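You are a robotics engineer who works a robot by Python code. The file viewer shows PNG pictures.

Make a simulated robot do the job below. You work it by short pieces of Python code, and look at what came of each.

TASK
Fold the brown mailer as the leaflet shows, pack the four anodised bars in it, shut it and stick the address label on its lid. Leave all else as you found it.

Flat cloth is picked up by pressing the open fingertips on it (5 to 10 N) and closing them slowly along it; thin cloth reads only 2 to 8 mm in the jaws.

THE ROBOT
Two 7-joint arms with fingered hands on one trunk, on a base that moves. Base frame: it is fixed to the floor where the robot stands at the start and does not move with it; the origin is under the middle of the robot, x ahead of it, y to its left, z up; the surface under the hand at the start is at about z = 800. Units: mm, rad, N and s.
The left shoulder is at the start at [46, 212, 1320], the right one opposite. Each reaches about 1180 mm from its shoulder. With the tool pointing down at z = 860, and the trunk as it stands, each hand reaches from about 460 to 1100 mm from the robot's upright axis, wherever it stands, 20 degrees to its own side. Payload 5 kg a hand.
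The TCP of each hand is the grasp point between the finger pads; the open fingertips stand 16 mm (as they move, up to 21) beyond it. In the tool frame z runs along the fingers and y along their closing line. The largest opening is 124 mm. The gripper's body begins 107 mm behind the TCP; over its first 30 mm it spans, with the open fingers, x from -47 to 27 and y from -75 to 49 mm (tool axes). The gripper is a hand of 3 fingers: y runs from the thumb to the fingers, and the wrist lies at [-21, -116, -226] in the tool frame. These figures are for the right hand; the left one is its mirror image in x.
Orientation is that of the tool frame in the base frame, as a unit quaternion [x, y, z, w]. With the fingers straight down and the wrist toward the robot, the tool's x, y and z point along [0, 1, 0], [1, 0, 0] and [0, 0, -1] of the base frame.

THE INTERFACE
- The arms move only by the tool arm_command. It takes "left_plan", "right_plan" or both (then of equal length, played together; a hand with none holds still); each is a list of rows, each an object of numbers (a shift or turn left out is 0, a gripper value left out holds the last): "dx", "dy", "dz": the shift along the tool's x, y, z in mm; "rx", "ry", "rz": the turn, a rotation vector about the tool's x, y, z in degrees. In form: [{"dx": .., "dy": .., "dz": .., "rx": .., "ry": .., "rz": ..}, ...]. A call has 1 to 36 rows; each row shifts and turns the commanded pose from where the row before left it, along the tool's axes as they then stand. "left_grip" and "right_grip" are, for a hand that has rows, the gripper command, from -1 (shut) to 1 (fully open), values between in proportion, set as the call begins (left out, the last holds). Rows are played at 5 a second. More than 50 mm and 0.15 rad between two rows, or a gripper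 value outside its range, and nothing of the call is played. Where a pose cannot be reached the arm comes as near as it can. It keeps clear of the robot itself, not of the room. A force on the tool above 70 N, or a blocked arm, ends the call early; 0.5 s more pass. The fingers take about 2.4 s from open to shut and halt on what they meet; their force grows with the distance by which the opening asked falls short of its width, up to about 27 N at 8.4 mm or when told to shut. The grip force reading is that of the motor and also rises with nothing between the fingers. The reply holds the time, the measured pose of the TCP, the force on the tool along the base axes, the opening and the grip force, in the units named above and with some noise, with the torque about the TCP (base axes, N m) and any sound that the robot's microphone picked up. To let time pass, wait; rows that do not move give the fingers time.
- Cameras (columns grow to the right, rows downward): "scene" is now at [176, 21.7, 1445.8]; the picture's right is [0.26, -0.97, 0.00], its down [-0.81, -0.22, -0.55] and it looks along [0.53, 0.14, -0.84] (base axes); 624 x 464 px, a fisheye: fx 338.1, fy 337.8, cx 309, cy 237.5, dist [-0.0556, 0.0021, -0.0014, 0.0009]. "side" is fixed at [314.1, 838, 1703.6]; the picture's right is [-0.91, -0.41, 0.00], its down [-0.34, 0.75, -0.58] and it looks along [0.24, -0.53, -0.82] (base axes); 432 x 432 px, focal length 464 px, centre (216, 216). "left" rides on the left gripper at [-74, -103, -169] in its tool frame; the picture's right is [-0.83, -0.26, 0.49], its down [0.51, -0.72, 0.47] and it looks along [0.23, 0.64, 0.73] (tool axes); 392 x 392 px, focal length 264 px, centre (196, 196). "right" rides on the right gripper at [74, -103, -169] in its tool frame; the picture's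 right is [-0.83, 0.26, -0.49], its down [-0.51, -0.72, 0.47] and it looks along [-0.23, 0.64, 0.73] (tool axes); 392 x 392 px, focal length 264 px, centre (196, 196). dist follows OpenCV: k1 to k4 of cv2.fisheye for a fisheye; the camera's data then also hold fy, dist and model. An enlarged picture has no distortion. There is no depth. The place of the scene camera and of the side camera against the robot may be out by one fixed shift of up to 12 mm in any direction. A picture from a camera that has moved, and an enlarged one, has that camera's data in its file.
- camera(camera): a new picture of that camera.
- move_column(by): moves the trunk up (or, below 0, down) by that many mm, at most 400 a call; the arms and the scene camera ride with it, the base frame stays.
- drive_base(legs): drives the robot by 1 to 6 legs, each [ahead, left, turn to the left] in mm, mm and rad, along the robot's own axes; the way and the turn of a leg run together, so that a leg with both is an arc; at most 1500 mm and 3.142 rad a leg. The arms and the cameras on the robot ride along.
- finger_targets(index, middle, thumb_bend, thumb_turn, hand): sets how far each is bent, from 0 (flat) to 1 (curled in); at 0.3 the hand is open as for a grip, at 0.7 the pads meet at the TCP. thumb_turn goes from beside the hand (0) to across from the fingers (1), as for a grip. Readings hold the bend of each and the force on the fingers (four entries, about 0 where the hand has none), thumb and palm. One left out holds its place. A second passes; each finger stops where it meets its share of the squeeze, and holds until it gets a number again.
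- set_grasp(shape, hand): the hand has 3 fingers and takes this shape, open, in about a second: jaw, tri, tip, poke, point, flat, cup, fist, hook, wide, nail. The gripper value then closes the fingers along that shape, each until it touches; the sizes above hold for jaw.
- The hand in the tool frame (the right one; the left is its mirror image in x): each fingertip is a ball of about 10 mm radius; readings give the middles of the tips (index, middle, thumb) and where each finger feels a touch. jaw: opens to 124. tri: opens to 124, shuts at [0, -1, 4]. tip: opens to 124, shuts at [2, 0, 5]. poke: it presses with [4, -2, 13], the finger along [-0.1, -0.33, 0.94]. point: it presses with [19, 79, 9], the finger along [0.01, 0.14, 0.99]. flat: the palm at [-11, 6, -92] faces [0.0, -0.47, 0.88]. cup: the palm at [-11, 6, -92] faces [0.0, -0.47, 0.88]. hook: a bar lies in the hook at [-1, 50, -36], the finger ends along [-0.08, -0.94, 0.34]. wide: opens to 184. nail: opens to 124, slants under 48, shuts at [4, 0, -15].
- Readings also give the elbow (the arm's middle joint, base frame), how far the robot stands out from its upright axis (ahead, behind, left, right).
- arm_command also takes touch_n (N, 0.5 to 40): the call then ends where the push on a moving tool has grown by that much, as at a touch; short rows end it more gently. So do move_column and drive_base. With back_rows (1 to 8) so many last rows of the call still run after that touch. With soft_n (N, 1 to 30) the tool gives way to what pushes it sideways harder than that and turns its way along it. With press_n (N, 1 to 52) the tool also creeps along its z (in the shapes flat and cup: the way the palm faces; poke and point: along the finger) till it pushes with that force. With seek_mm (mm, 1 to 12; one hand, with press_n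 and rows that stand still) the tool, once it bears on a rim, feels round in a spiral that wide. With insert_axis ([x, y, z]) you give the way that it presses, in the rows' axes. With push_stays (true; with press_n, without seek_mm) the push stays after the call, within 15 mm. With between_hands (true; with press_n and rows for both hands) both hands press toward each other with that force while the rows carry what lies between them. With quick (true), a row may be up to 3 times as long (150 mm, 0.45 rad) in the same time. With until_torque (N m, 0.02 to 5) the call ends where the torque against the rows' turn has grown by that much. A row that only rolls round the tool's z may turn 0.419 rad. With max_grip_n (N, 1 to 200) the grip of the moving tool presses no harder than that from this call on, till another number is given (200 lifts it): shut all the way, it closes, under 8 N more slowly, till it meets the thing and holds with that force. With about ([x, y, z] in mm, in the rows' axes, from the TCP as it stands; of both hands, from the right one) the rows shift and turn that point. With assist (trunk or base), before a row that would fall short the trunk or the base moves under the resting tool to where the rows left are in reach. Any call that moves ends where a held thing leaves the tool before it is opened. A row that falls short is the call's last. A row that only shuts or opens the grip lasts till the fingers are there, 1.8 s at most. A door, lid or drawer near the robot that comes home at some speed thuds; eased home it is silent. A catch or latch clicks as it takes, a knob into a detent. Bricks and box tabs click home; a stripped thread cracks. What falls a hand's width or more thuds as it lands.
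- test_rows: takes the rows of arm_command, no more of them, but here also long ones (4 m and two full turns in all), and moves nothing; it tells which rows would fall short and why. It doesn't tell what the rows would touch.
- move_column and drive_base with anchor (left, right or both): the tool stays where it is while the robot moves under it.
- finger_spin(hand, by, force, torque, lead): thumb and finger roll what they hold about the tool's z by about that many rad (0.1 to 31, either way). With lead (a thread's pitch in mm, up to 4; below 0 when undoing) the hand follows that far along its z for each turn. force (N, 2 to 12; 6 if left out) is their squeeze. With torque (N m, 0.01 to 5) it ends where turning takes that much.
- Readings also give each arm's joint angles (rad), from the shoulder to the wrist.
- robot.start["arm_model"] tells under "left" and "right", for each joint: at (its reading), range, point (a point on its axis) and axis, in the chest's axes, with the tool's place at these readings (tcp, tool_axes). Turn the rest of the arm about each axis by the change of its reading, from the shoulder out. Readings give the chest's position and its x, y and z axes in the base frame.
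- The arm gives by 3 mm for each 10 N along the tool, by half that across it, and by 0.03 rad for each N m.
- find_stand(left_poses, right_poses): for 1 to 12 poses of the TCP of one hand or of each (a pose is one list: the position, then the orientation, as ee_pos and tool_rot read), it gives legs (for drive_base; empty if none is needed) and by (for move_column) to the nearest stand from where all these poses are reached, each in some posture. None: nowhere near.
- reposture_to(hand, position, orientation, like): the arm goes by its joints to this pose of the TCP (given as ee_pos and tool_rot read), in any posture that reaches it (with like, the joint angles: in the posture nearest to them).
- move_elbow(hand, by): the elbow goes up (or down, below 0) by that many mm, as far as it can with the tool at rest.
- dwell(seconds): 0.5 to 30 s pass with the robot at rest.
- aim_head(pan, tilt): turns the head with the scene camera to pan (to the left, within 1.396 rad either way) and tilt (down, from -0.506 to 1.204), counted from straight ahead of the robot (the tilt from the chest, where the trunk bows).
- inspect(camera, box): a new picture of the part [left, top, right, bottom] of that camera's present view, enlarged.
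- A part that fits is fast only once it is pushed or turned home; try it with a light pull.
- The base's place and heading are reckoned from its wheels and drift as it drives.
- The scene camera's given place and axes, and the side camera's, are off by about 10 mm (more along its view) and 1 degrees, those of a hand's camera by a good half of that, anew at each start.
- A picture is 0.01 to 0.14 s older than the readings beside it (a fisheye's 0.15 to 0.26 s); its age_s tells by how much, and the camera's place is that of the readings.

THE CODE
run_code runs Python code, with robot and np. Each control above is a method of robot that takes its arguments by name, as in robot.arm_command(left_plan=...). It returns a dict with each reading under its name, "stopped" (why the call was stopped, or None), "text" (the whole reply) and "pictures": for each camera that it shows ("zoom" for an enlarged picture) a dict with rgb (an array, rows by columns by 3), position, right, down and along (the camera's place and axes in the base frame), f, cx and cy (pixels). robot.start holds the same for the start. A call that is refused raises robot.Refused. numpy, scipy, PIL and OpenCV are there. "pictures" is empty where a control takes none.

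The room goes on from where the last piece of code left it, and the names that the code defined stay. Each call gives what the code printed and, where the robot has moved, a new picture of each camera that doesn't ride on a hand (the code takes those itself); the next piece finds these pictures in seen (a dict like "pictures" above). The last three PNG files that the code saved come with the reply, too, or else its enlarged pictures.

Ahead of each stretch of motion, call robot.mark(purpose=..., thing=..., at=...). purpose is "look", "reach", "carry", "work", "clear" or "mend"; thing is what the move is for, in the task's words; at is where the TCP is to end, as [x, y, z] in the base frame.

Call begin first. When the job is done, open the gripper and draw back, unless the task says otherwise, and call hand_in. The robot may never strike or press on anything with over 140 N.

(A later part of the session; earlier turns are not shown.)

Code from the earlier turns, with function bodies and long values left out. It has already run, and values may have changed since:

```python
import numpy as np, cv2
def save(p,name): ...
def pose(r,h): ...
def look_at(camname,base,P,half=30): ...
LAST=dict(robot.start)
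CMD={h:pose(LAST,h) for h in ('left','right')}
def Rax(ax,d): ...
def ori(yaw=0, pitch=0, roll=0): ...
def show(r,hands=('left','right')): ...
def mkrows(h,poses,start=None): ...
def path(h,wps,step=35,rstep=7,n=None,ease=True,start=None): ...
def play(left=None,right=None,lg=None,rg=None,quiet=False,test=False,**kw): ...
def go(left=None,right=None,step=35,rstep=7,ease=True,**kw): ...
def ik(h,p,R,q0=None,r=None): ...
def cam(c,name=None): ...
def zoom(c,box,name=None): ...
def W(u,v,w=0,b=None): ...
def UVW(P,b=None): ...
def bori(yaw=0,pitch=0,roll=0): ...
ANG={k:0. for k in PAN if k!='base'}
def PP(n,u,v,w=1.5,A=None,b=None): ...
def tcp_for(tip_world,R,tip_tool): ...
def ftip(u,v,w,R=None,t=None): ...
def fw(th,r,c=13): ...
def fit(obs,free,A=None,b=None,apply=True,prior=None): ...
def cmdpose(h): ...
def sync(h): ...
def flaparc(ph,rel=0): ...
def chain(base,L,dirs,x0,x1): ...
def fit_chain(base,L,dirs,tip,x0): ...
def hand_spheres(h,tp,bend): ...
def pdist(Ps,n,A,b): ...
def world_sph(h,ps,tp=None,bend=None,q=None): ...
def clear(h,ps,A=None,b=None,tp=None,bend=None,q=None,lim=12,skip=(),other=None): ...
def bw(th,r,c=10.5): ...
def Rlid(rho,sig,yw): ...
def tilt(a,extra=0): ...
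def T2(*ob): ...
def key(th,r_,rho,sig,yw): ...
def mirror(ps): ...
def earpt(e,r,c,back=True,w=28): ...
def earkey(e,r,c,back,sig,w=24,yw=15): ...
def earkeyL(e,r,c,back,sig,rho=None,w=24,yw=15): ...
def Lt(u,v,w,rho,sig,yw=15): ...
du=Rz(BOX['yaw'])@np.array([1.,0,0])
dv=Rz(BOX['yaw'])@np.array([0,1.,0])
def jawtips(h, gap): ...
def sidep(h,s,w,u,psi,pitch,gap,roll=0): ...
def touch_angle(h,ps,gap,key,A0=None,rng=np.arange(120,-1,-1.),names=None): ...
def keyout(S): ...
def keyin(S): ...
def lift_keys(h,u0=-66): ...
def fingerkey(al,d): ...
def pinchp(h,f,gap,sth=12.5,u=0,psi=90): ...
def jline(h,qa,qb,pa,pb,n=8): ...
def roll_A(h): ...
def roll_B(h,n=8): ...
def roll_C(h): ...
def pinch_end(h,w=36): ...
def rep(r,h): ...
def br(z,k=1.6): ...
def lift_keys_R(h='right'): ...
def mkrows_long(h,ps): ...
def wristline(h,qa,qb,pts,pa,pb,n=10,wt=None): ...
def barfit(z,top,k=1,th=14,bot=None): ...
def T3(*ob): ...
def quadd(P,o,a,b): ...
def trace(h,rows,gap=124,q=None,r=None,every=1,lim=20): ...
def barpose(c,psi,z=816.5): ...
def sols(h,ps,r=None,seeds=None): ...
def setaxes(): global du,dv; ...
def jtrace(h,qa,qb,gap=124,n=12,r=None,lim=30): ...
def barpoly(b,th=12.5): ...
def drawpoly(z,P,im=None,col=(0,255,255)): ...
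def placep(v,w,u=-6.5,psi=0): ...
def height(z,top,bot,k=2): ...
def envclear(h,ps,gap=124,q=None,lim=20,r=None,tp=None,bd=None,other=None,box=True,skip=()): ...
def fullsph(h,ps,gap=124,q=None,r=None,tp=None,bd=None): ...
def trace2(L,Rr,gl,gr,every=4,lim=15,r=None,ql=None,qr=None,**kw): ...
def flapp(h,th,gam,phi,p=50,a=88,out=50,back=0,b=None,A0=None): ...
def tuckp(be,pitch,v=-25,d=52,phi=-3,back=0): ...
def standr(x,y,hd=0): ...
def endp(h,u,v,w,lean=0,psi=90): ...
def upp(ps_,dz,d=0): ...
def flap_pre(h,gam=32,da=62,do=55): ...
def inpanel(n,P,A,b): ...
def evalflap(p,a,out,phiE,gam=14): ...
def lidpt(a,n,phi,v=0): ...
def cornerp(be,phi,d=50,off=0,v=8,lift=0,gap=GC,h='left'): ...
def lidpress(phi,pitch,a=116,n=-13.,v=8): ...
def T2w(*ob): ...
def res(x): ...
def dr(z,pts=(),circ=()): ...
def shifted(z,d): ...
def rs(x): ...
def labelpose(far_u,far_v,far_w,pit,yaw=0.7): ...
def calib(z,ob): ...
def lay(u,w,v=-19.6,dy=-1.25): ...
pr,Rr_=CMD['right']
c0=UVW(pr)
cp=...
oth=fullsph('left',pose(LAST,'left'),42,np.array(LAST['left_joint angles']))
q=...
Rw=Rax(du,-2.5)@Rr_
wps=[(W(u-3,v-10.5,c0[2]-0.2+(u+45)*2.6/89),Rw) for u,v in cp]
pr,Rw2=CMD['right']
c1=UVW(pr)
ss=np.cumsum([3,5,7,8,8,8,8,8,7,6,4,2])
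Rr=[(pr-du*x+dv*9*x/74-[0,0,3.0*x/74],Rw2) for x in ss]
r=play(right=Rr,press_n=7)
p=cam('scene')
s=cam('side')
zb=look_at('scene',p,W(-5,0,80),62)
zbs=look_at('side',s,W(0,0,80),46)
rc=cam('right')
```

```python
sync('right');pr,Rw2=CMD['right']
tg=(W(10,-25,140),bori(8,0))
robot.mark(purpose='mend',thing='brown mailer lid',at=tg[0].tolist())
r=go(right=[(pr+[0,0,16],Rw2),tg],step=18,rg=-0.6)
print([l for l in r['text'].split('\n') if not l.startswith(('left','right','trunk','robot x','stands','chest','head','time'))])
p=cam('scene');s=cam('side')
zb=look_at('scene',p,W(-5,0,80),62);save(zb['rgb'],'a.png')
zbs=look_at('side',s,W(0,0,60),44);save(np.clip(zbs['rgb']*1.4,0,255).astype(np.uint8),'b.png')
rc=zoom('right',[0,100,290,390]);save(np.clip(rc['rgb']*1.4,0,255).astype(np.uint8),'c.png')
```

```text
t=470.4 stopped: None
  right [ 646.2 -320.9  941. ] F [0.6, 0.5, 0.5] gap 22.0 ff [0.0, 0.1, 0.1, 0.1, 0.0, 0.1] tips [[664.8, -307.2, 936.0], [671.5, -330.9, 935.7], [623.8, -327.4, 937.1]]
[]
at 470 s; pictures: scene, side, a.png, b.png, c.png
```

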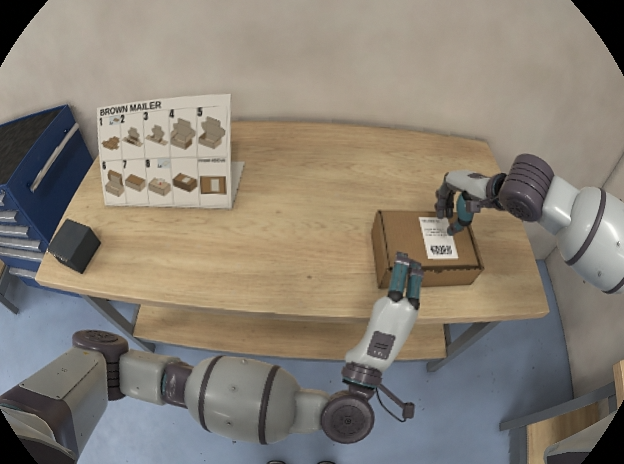

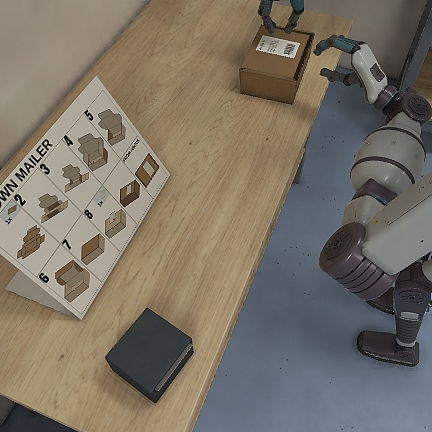

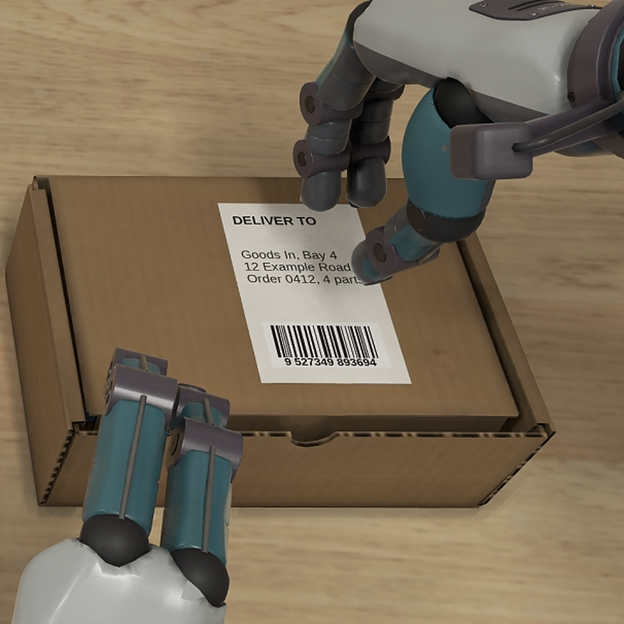

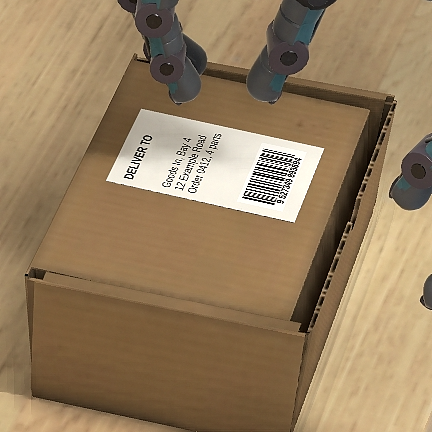

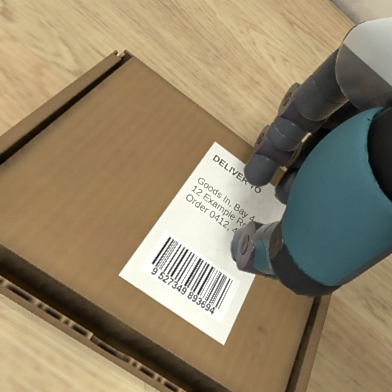

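```python
zb_=shifted(zb,np.array([-2.1,1.1,2.4]));zbs_=shifted(zbs,np.array([.3,.2,-1.8]))
for nm,ob in (('FL',((zb_,(218,203)),(zbs_,(107,181)))),('NL',((zb_,(261,383)),(zbs_,(295,222)))),('backL',((zb_,(35,176)),(zbs_,(25,275)))),('frontL',((zb_,(72,429)),(zbs_,(305,334))))):
    print(nm,T2(*ob))
ANG['back']=81.5;ANG['lid']=99.5;ANG['tuck']=82
print(UVW(PP('lid',0,0,0)),UVW(PP('lid',157,0,0)))
tpR,_=jawtips('right',70);tpR=np.array(tpR);print(tpR)
RR_=bori(3,-22)
def rpose(u,v,w): return (W(u,v,w)-RR_@tpR[:2].mean(0),RR_)
tl=np.array(LAST['left_fingertips']);RL_=bori(-10,68)
def lpose(u,v,w): return (W(u,v,w)-RL_@tl[2],RL_)
Rr=path('right',[rpose(100,-8,120),rpose(110,-3,92),rpose(109,-3,71)],step=20,rstep=5);n=max(len(Rr),10)
Rr=path('right',[rpose(100,-8,120),rpose(110,-3,92),rpose(109,-3,71)],n=n)
Lr=path('left',[lpose(-122,25,72),lpose(-100,-3,55)],n=n)
print(n);trace2(Lr,Rr,42,70,every=2,lim=12)
print(robot.test_rows(left_plan=mkrows('left',Lr),right_plan=mkrows('right',Rr))['text'])
```

```text
FL (array([65.1, 17.9, 81.5]), np.float64(0.1))
NL (array([-48.3,  18. ,  77.7]), np.float64(0.5))
backL (array([ 85. , 115.9,  80.5]), np.float64(0.3))
frontL (array([-76.9, 118.2,  80.3]), np.float64(0.6))
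[246.03   0.    84.56] [89.05 -0.   81.82]
[[  9.    44.75   4.3 ]
 [-16.    45.25   5.  ]
 [  0.   -45.25   3.  ]]
10
0 L [ 485. -206.  954.] [ 0.9  0.4 -1.7  2.1  1.8  1.4 -1.6] 0 [] | R [ 652. -318.  940.] [ 1.2  1.2 -1.1  2.1  0.8 -1.1  0.8] 0 []
2 L [ 493. -232.  937.] [ 0.9  0.3 -1.7  2.   1.8  1.4 -1.6] 0 [] | R [ 669. -311.  941.] [ 1.3  1.2 -1.1  2.   1.  -1.2  0.8] 0 []
4 L [ 505. -259.  919.] [ 0.8  0.2 -1.6  1.9  1.8  1.5 -1.6] 0 [] | R [ 684. -303.  941.] [ 1.3  1.1 -1.1  1.9  1.1 -1.3  0.7] 0 []
6 L [ 520. -284.  903.] [ 0.8  0.1 -1.6  1.8  1.8  1.5 -1.6] 0 [] | R [ 699. -295.  938.] [ 1.4  1.  -1.1  1.8  1.1 -1.4  0.7] 0 []
8 L [ 539. -305.  889.] [ 0.8  0.1 -1.6  1.7  1.8  1.5 -1.5] 0 [] | R [ 705. -291.  901.] [ 1.3  1.  -1.1  1.8  1.1 -1.4  0.7] 0 ['back-indextip 9', 'lid-indextip 10']
9 L [ 545. -310.  886.] [ 0.8  0.1 -1.6  1.7  1.8  1.5 -1.5] 0 ['front-thumbtip 9'] | R [ 704. -291.  892.] [ 1.3  1.  -1.2  1.8  1.1 -1.4  0.7] 0 ['back-indextip 9', 'lid-indextip 11']
every row is in reach
left fingertips at the last pose, as now bent (base frame): [[560.0, -320.0, 914.0], [562.0, -295.0, 914.0], [537.0, -308.0, 856.0]]
right fingertips at the last pose, as now bent (base frame): [[721.0, -279.0, 880.0], [725.0, -304.0, 880.0], [682.0, -294.0, 897.0]]
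at 470 s; pictures: scene, side
```

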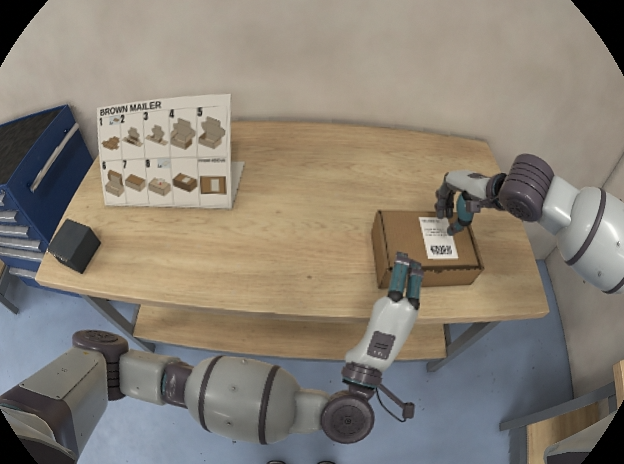

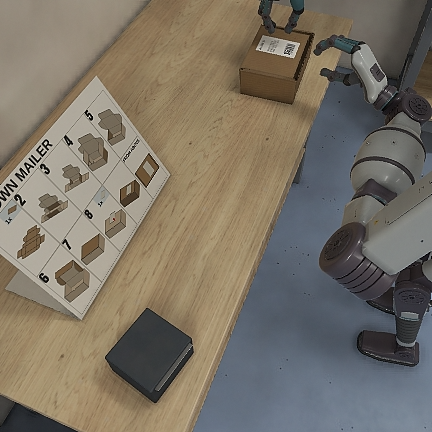

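```python
n=12
Rr=path('right',[rpose(100,-8,118),rpose(110,-3,92),rpose(107,-3,71)],n=n,step=18)
Lr=path('left',[lpose(-122,25,72),lpose(-103,-1,56),lpose(-95,-3,55)],n=n,step=18)
robot.mark(purpose='mend',thing='brown mailer back wall and lid',at=Rr[-1][0].tolist())
r=play(left=Lr,right=Rr,rg=70/62-1)
rep(r,'left');rep(r,'right')
p=cam('scene');s=cam('side')
zb=look_at('scene',p,W(-5,0,80),62);save(zb['rgb'],'a.png')
zbs=look_at('side',s,W(0,0,60),48);save(np.clip(zbs['rgb']*1.4,0,255).astype(np.uint8),'b.png')
lc=zoom('left',[130,150,330,350]);save(np.clip(lc['rgb']*1.5,0,255).astype(np.uint8),'c.png')
```

```text
t=473.4 stopped: None
  left [ 550.6 -309.3  886.9] F [0.2, -1.4, -0.5] gap 41.9 ff [0.0, 0.0, 0.0, 0.0, 0.1, 0.2] tips [[565.3, -319.9, 914.2], [569.0, -295.3, 914.1], [542.0, -307.9, 855.8]]
  right [ 701.9 -291.3  891.7] F [0.5, 0.0, 0.2] gap 67.3 ff [0.0, 0.0, 0.0, 0.0, 0.0, 0.0] tips [[738.7, -276.9, 870.2], [742.9, -301.7, 871.0], [658.6, -297.1, 905.5]]
[0.56, 0.56, 0.58, 1.0] [[-9.4, 31.1, 4.2], [15.4, 31.7, 5.8], [0.8, -32.1, 3.6]] None [array([-72.1, -16.9, 114.2]), array([-66.1,   7.2, 114.1]), array([-94.1,  -2.7,  55.8])] 0.1
[]
[0.48, 0.48, 0.48, 1.0] [[8.9, 43.8, 5.6], [-16.3, 43.9, 4.6], [0.6, -45.7, 3.5]] None [array([104.6,   9. ,  70.2]), array([106.3, -16.1,  71. ]), array([ 22.9,  -3.4, 105.5])] 0.1
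[]
at 473 s; pictures: scene, side, a.png, b.png, c.png
```

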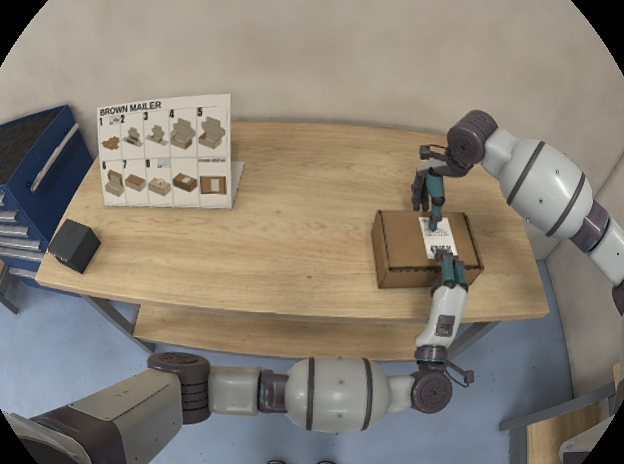

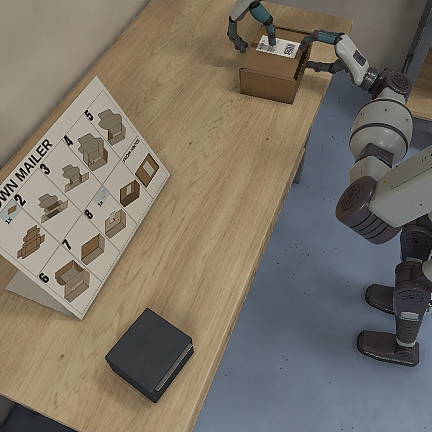

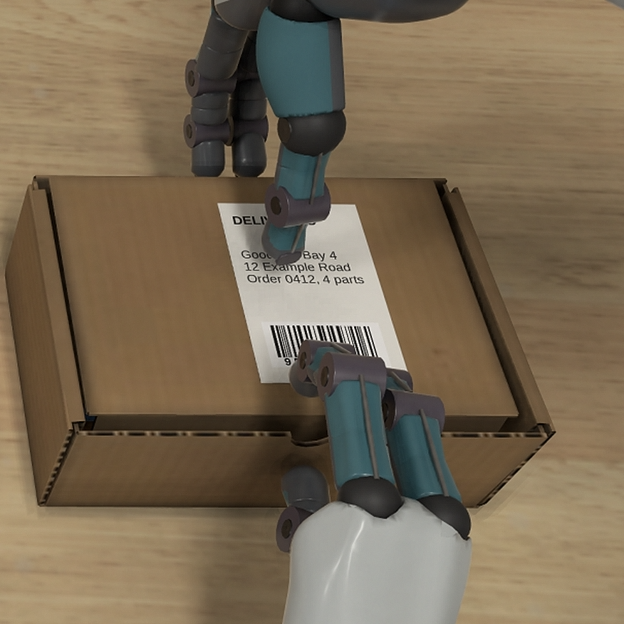

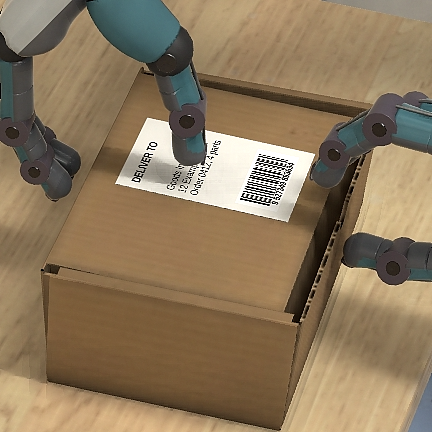

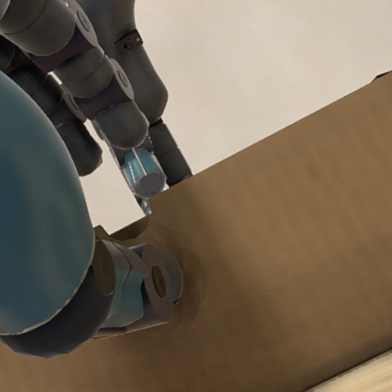

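```python
pr,Rr_=CMD['right']
Rr=[(pr-du*x,Rr_) for x in (3,6,8.5,11,13,15,17,18.5,20,21.5,23)]
robot.mark(purpose='mend',thing='brown mailer back wall and lid',at=Rr[-3][0].tolist())
r=play(right=Rr,touch_n=6);show(r,['left'])
rep(r,'left');rep(r,'right')
p=cam('scene');s=cam('side')
zb=look_at('scene',p,W(-5,0,80),62);save(zb['rgb'],'a.png')
zbs=look_at('side',s,W(0,0,60),48);save(np.clip(zbs['rgb']*1.4,0,255).astype(np.uint8),'b.png')
```

```text
t=476.1 stopped: None
  right [ 680.  -293.8  891.7] F [2.5, 1.2, 0.3] gap 71.8 ff [2.7, 0.6, 0.1, 0.1, 0.0, 0.0] tips [[718.4, -280.2, 869.7], [721.7, -304.1, 871.0], [636.7, -299.5, 905.5]]
t=476.1 stopped: None
  left [ 549.7 -309.6  887.1] F [-2.8, -0.5, 0.5] gap 43.8 ff [0.0, 0.0, 0.1, 0.0, 2.4, 0.0] tips [[564.5, -320.2, 914.3], [568.2, -295.6, 914.3], [540.6, -308.9, 855.1]]
[0.56, 0.56, 0.56, 1.0] [[-9.4, 31.1, 4.2], [15.4, 31.7, 5.8], [0.0, -33.1, 3.6]] [None, None, [8.0, -35.1, 15.7]] [array([-73. , -17.2, 114.3]), array([-67. ,   6.9, 114.3]), array([-95.7,  -3.6,  55.1])] 0.0
[]
[0.47, 0.47, 0.47, 1.0] [[7.9, 45.3, 5.5], [-16.2, 44.6, 4.4], [0.6, -45.7, 3.5]] [[9.7, 38.1, 6.9], [-14.9, 37.4, 6.7], None] [array([84.1,  7.7, 69.7]), array([ 85. , -16.4,  71. ]), array([  0.9,  -3.6, 105.5])] 0.0
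[]
at 476 s; pictures: scene, side, a.png, b.png
```

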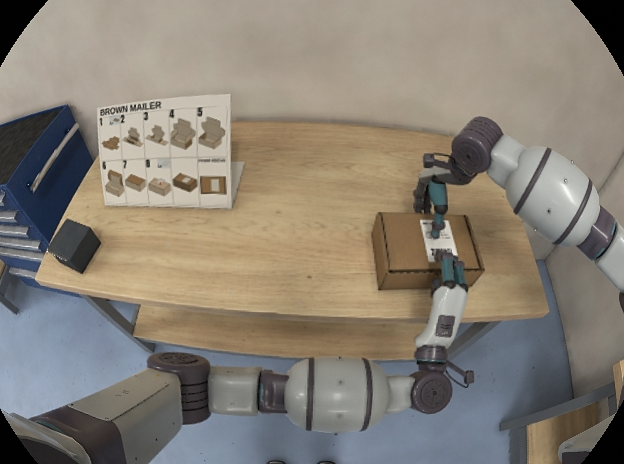

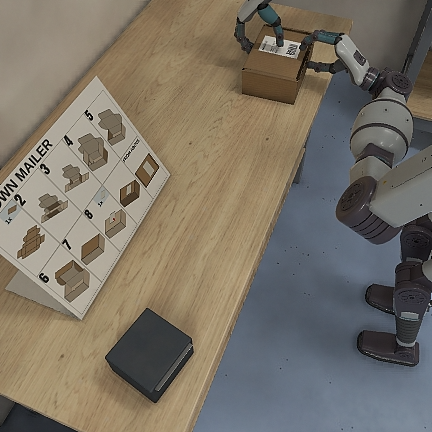

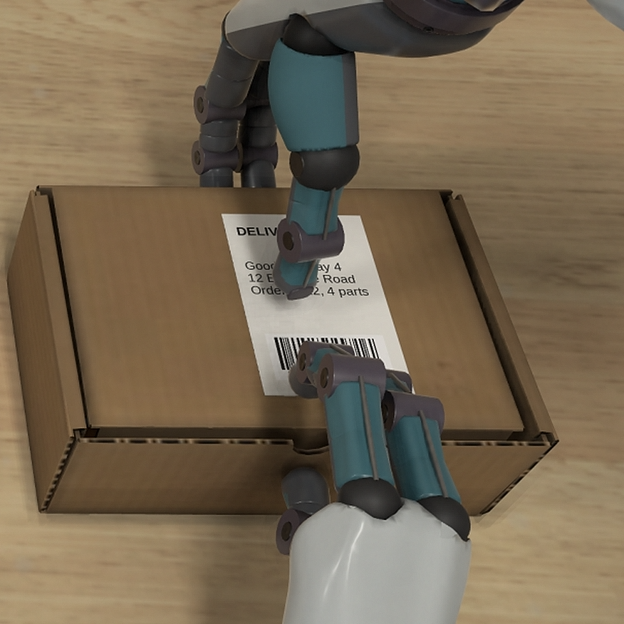

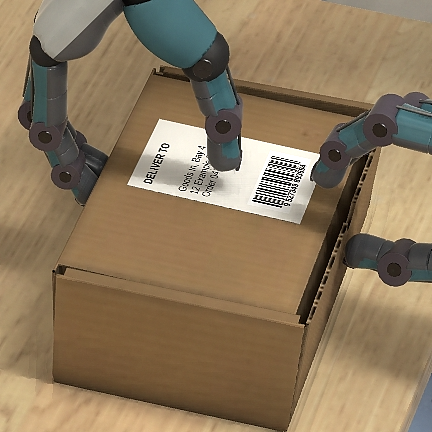

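```python
pr,Rr_=CMD['right']
Rr=[(pr-du*x,Rr_) for x in (1.5,3,4.5,6,7.5,9,10.5,12)]
r=play(right=Rr,touch_n=4.5);show(r,['left'])
rep(r,'left');rep(r,'right')
p=cam('scene');s=cam('side')
zb=look_at('scene',p,W(-5,0,80),62);save(zb['rgb'],'a.png')
zbs=look_at('side',s,W(0,0,60),48);save(np.clip(zbs['rgb']*1.4,0,255).astype(np.uint8),'b.png')
```

```text
t=478.4 stopped: stopped in row 8 (right hand): the force on the tool changed by as much as was asked; the commanded pose now lies on the row's line, as far along as the tool got
  right [ 674.1 -293.7  892.7] F [3.4, 0.9, -1.3] gap 69.5 ff [3.3, 0.2, 0.0, 0.1, 0.0, 0.1] tips [[710.7, -279.6, 872.6], [715.6, -303.9, 871.5], [630.7, -299.4, 906.2]]
t=478.4 stopped: stopped in row 8 (right hand): the force on the tool changed by as much as was asked; the commanded pose now lies on the row's line, as far along as the tool got
  left [ 547.7 -309.7  886.5] F [-3.4, -0.2, -1.1] gap 43.8 ff [0.0, 0.0, 0.0, 0.0, 3.3, 0.0] tips [[562.7, -320.3, 913.6], [566.4, -295.7, 913.5], [538.3, -309.0, 854.6]]
[0.56, 0.56, 0.56, 1.0] [[-9.4, 31.1, 4.2], [15.4, 31.7, 5.8], [0.0, -33.1, 3.6]] [None, None, [8.1, -35.7, 15.0]] [array([-74.7, -17.1, 113.6]), array([-68.7,   7. , 113.5]), array([-97.9,  -3.5,  54.6])] 0.0
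["stopped in row 8 (right hand): the force on the tool changed by as much as was asked; the commanded pose now lies on the row's line, as far along as the tool got"]
[0.49, 0.48, 0.47, 1.0] [[8.7, 42.9, 4.7], [-16.0, 44.6, 5.2], [0.6, -45.7, 3.5]] [[8.6, 36.1, 7.1], None, None] [array([76.4,  9. , 72.6]), array([ 79. , -15.6,  71.5]), array([ -5.1,  -2.9, 106.2])] 0.1
["stopped in row 8 (right hand): the force on the tool changed by as much as was asked; the commanded pose now lies on the row's line, as far along as the tool got"]
at 478 s; pictures: scene, side, a.png, b.png
```

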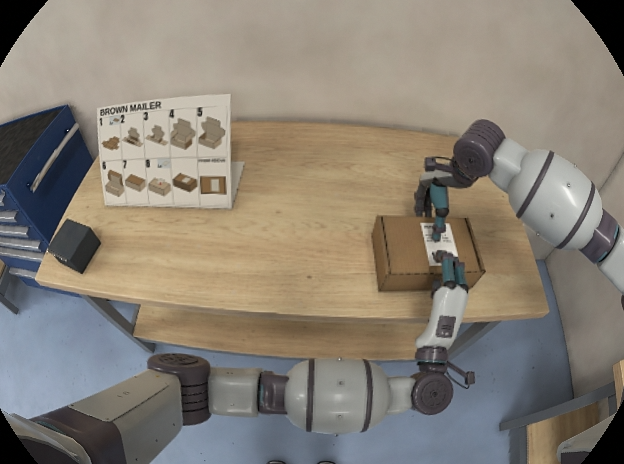

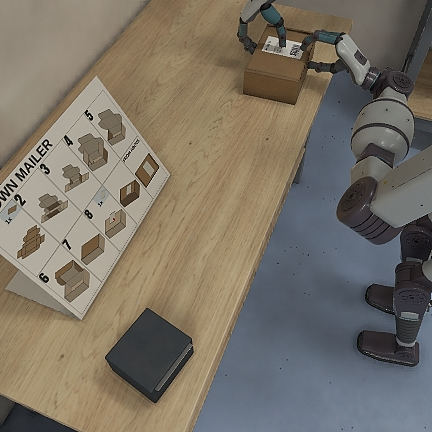

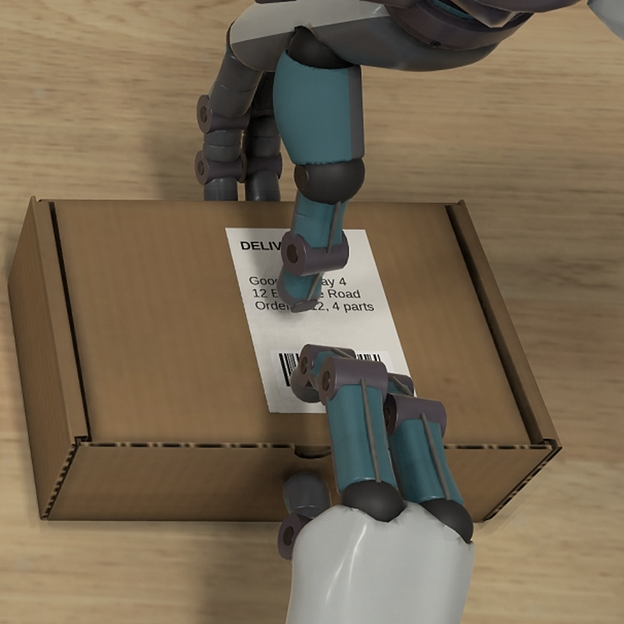

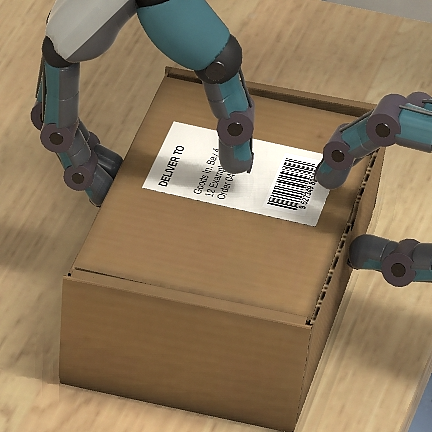

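```python
sync('right');sync('left');pr,Rr_=CMD['right'];pc,Rc=CMD['left']
Rr=[(pr+du*x+[0,0,z_],Rr_) for x,z_ in ((2,0),(5,0),(10,0),(16,2),(21,8),(24,18),(25,26))]
Lr=[(pc-du*x+[0,0,z_],Rc) for x,z_ in ((0,0),(1,0),(4,0),(9,1),(16,4),(24,9),(28,12))]
robot.mark(purpose='clear',thing='brown mailer',at=Rr[-1][0].tolist())
r=play(left=Lr,right=Rr)
print([l for l in r['text'].split('\n') if not l.startswith(('left','right','trunk','robot x','stands','chest','head','time'))])
p=cam('scene');s=cam('side')
zb=look_at('scene',p,W(-5,0,80),62);save(zb['rgb'],'a.png')
zbs=look_at('side',s,W(0,0,60),48);save(np.clip(zbs['rgb']*1.4,0,255).astype(np.uint8),'b.png')
rc=cam('right');save(np.clip(rc['rgb']*1.3,0,255).astype(np.uint8),'c.png')
```

```text
t=480.4 stopped: None
  left [ 519.6 -312.6  899.1] F [-0.8, -0.1, 0.7] gap 43.4 ff [0.0, 0.1, 0.0, 0.0, 0.1, 0.1] tips [[534.5, -323.2, 926.3], [538.2, -298.6, 926.2], [511.6, -311.9, 868.0]]
  right [ 696.6 -290.7  918.3] F [0.8, -0.2, 0.1] gap 70.0 ff [0.1, 0.1, 0.1, 0.1, 0.0, 0.0] tips [[734.3, -276.3, 897.0], [738.5, -300.7, 896.9], [653.3, -296.8, 932.0]]
[]
at 480 s; pictures: scene, side, a.png, b.png, c.png
```

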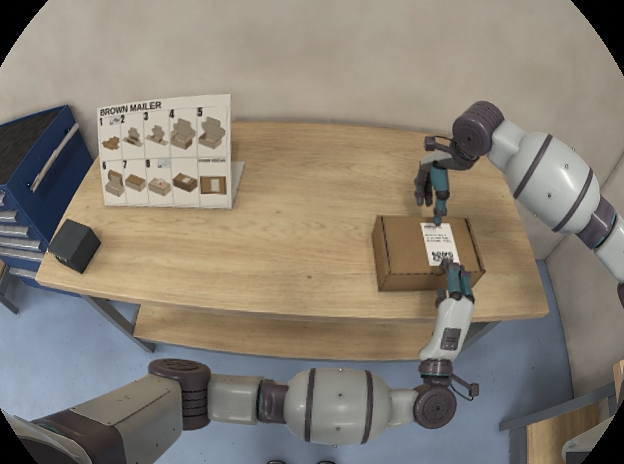

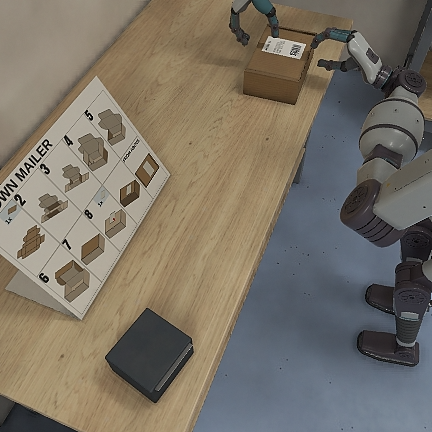

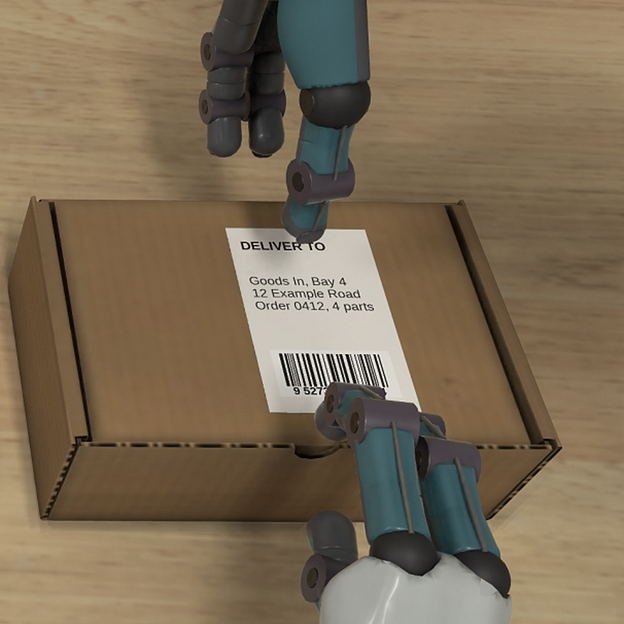

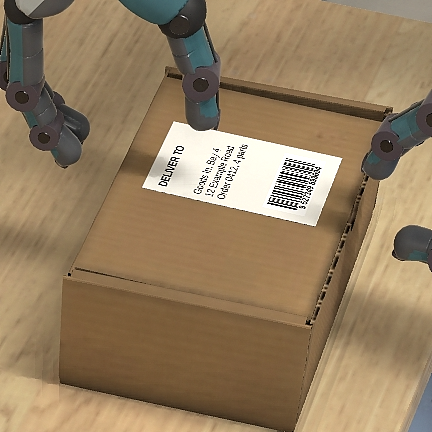

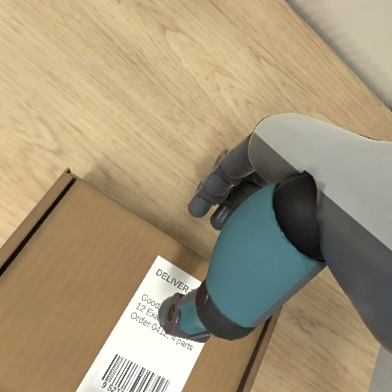

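```python
zb_=shifted(zb,np.array([-2.1,1.1,2.4]));zbs_=shifted(zbs,np.array([.3,.2,-1.8]))
for nm,ob in (('FL',((zb_,(225.5,227.5)),(zbs_,(142,189)))),('FR',((zb_,(365,229)),(zbs_,(174,122)))),('NL',((zb_,(271,411)),(zbs_,(318,226)))),('backL',((zb_,(34,197)),(zbs_,(63,279)))),('frontL',((zb_,(75,443)),(zbs_,(311,328)))),('frontR',((zb_,(561,447)),(zbs_,(393,111))))):
    print(nm,T2(*ob))
pr,Rr_=CMD['right'];pc,Rc=CMD['left']
rend=(np.array([620,-470,1030.]),bori(15,5));lend=(np.array([500,-90,1000.]),ori(-22,55))
Rr=path('right',[(pr+[0,-15,45],Rr_),rend],n=11)
Lr=path('left',[(pc+[-22,45,38],Rc),lend],n=11)
trace2(Lr,Rr,124,124,every=2,lim=25)
print(robot.test_rows(left_plan=mkrows('left',Lr),right_plan=mkrows('right',Rr))['text'])
```

```text
FL (array([48.2, 16.9, 80.9]), np.float64(0.3))
FR (array([ 47.4, -58.9,  81.6]), np.float64(0.2))
NL (array([-66.5,  17.6,  79. ]), np.float64(0.3))
backL (array([ 70.4, 118.1,  79.4]), np.float64(0.0))
frontL (array([-84.8, 117.7,  79.5]), np.float64(0.2))
frontR (array([ -86. , -120.8,   78.1]), np.float64(0.6))
0 L [ 515. -304.  908.] [ 0.8  0.1 -1.6  1.8  1.8  1.5 -1.6] 0 [] | R [ 696. -294.  931.] [ 1.3  1.  -1.1  1.8  1.1 -1.4  0.7] 0 []
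2 L [ 498. -270.  936.] [ 0.8  0.2 -1.6  1.9  1.8  1.5 -1.7] 0 [] | R [ 696. -311.  969.] [ 1.4  1.  -1.1  1.8  1.1 -1.4  0.7] 0 []
4 L [ 498. -226.  959.] [ 0.8  0.3 -1.6  2.1  1.9  1.4 -1.7] 0 [] | R [ 688. -340.  995.] [ 1.4  1.1 -1.1  1.9  1.1 -1.3  0.6] 0 []
6 L [ 498. -179.  979.] [ 0.9  0.4 -1.6  2.2  2.   1.3 -1.7] 0 [] | R [ 669. -380. 1015.] [ 1.3  1.3 -1.   2.   1.2 -1.1  0.6] 0 []
8 L [ 499. -127.  994.] [ 1.   0.6 -1.6  2.4  2.2  1.2 -1.7] 0 [] | R [ 642. -431. 1028.] [ 1.3  1.5 -1.   2.1  1.2 -0.9  0.5] 0 []
10 L [ 500.  -90. 1000.] [ 1.   0.7 -1.6  2.4  2.3  1.2 -1.7] 0 [] | R [ 620. -470. 1030.] [ 1.2  1.6 -1.1  2.1  1.3 -0.7  0.4] 0 []
every row is in reach
left fingertips at the last pose, as now bent (base frame): [[517.0, -107.0, 1022.0], [526.0, -84.0, 1022.0], [486.0, -85.0, 971.0]]
right fingertips at the last pose, as now bent (base frame): [[659.0, -447.0, 1029.0], [668.0, -469.0, 1029.0], [577.0, -486.0, 1022.0]]
at 480 s; pictures: scene, side
```

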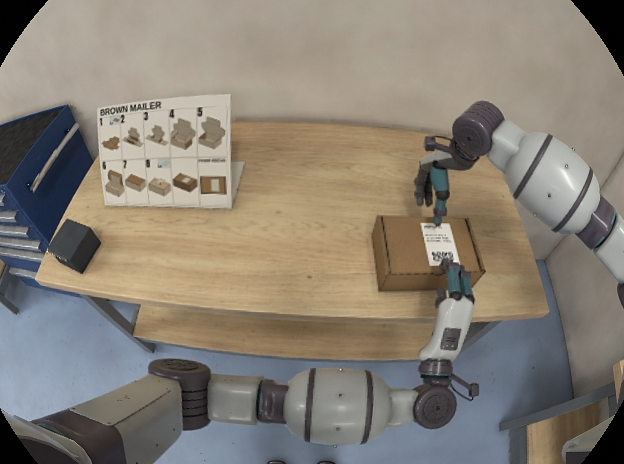

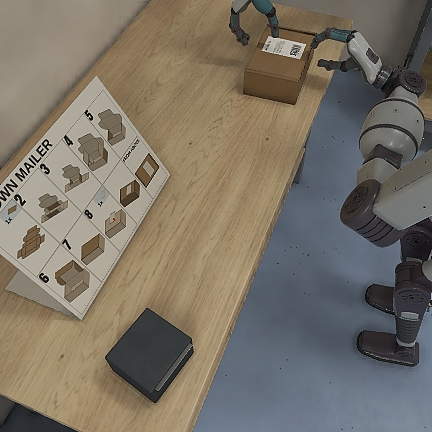

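```python
robot.mark(purpose='clear',thing='brown mailer',at=rend[0].tolist())
r=play(left=Lr,right=Rr,lg=1,rg=1,max_grip_n=200)
print([l for l in r['text'].split('\n') if not l.startswith(('left','right','trunk','robot x','stands','chest','head','time'))])
p=cam('scene');s=cam('side')
zb=look_at('scene',p,W(-10,0,60),62);save(zb['rgb'],'a.png')
zbs=look_at('side',s,W(-5,0,50),46);save(np.clip(zbs['rgb']*1.3,0,255).astype(np.uint8),'b.png')
rc=cam('right');lc=cam('left');save(np.hstack([rc['rgb'],lc['rgb']]),'c.png')
```

```text
t=483.5 stopped: None
  left [501.7 -89.7 999.5] F [0.2, 0.0, 0.3] gap 123.8 ff [0.1, 0.1, 0.0, 0.0, 0.0, 0.0] tips [[539.2, -114.5, 1054.8], [548.9, -91.9, 1054.0], [465.0, -74.9, 939.6]]
  right [ 618.8 -468.1 1032.8] F [-0.2, 0.2, -0.7] gap 116.9 ff [0.1, 0.1, 0.1, 0.0, 0.0, 0.0] tips [[679.5, -435.3, 1033.9], [692.0, -458.4, 1033.4], [550.1, -493.4, 1024.0]]
[]
at 487 s; pictures: scene, side, a.png, b.png, c.png
```

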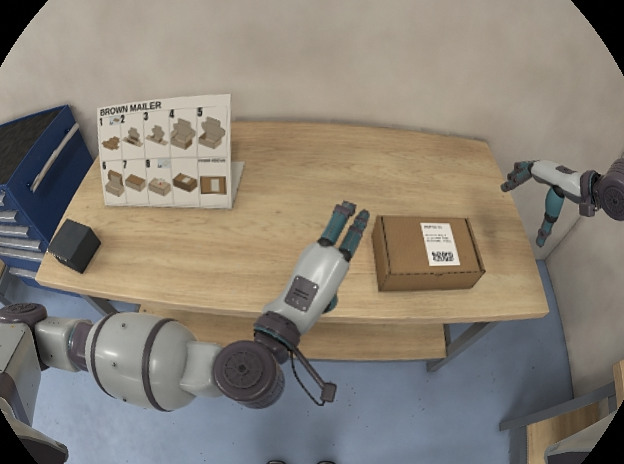

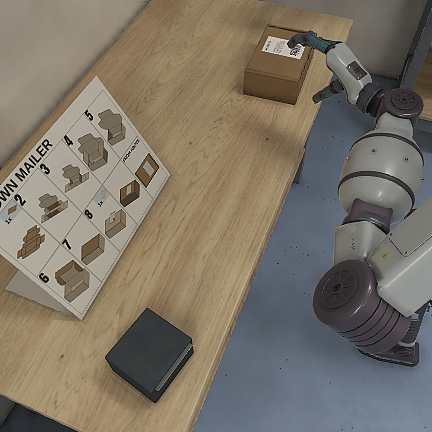

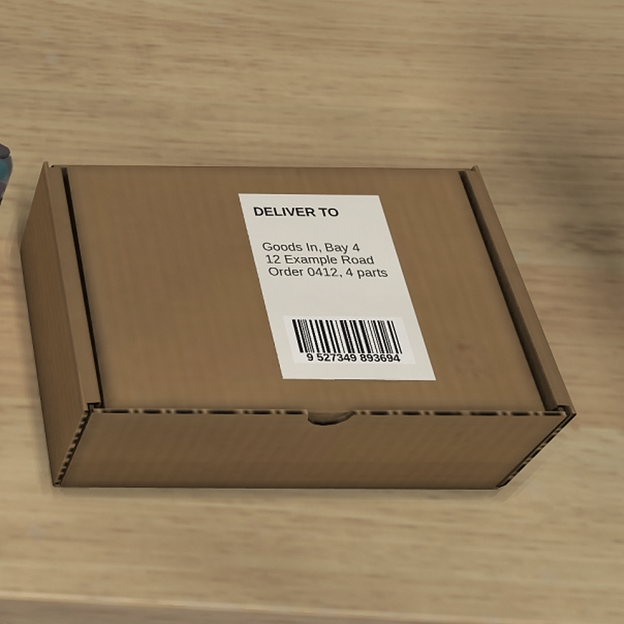

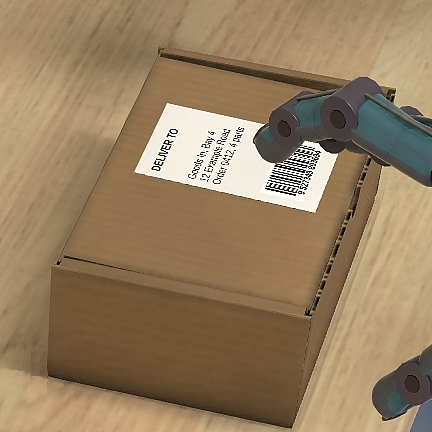

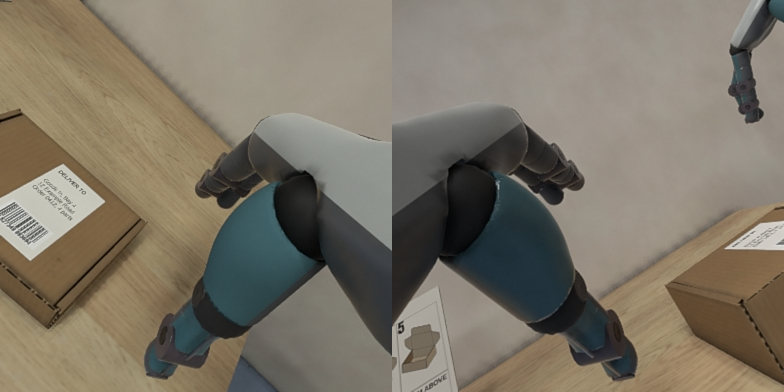

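```python
z=zoom('left',[262,190,392,320]);save(np.clip(z['rgb']*1.4,0,255).astype(np.uint8),'a.png')
z=zoom('right',[0,105,225,330]);save(np.clip(z['rgb']*1.2,0,255).astype(np.uint8),'b.png')
print(LAST['right_finger_gap'],LAST['left_finger_gap'])
```

```text
116.9 123.8
at 490 s; pictures: a.png, b.png
```

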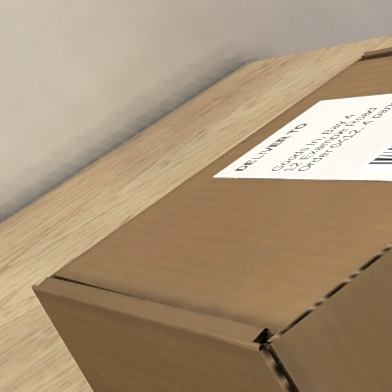

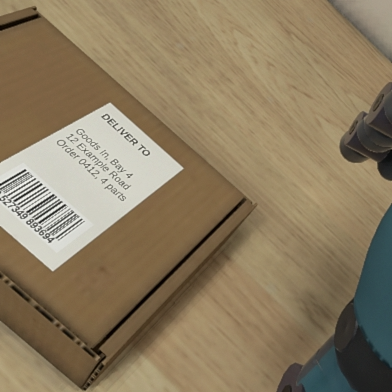

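Request:
hand_in()

```text
Handed in.
```

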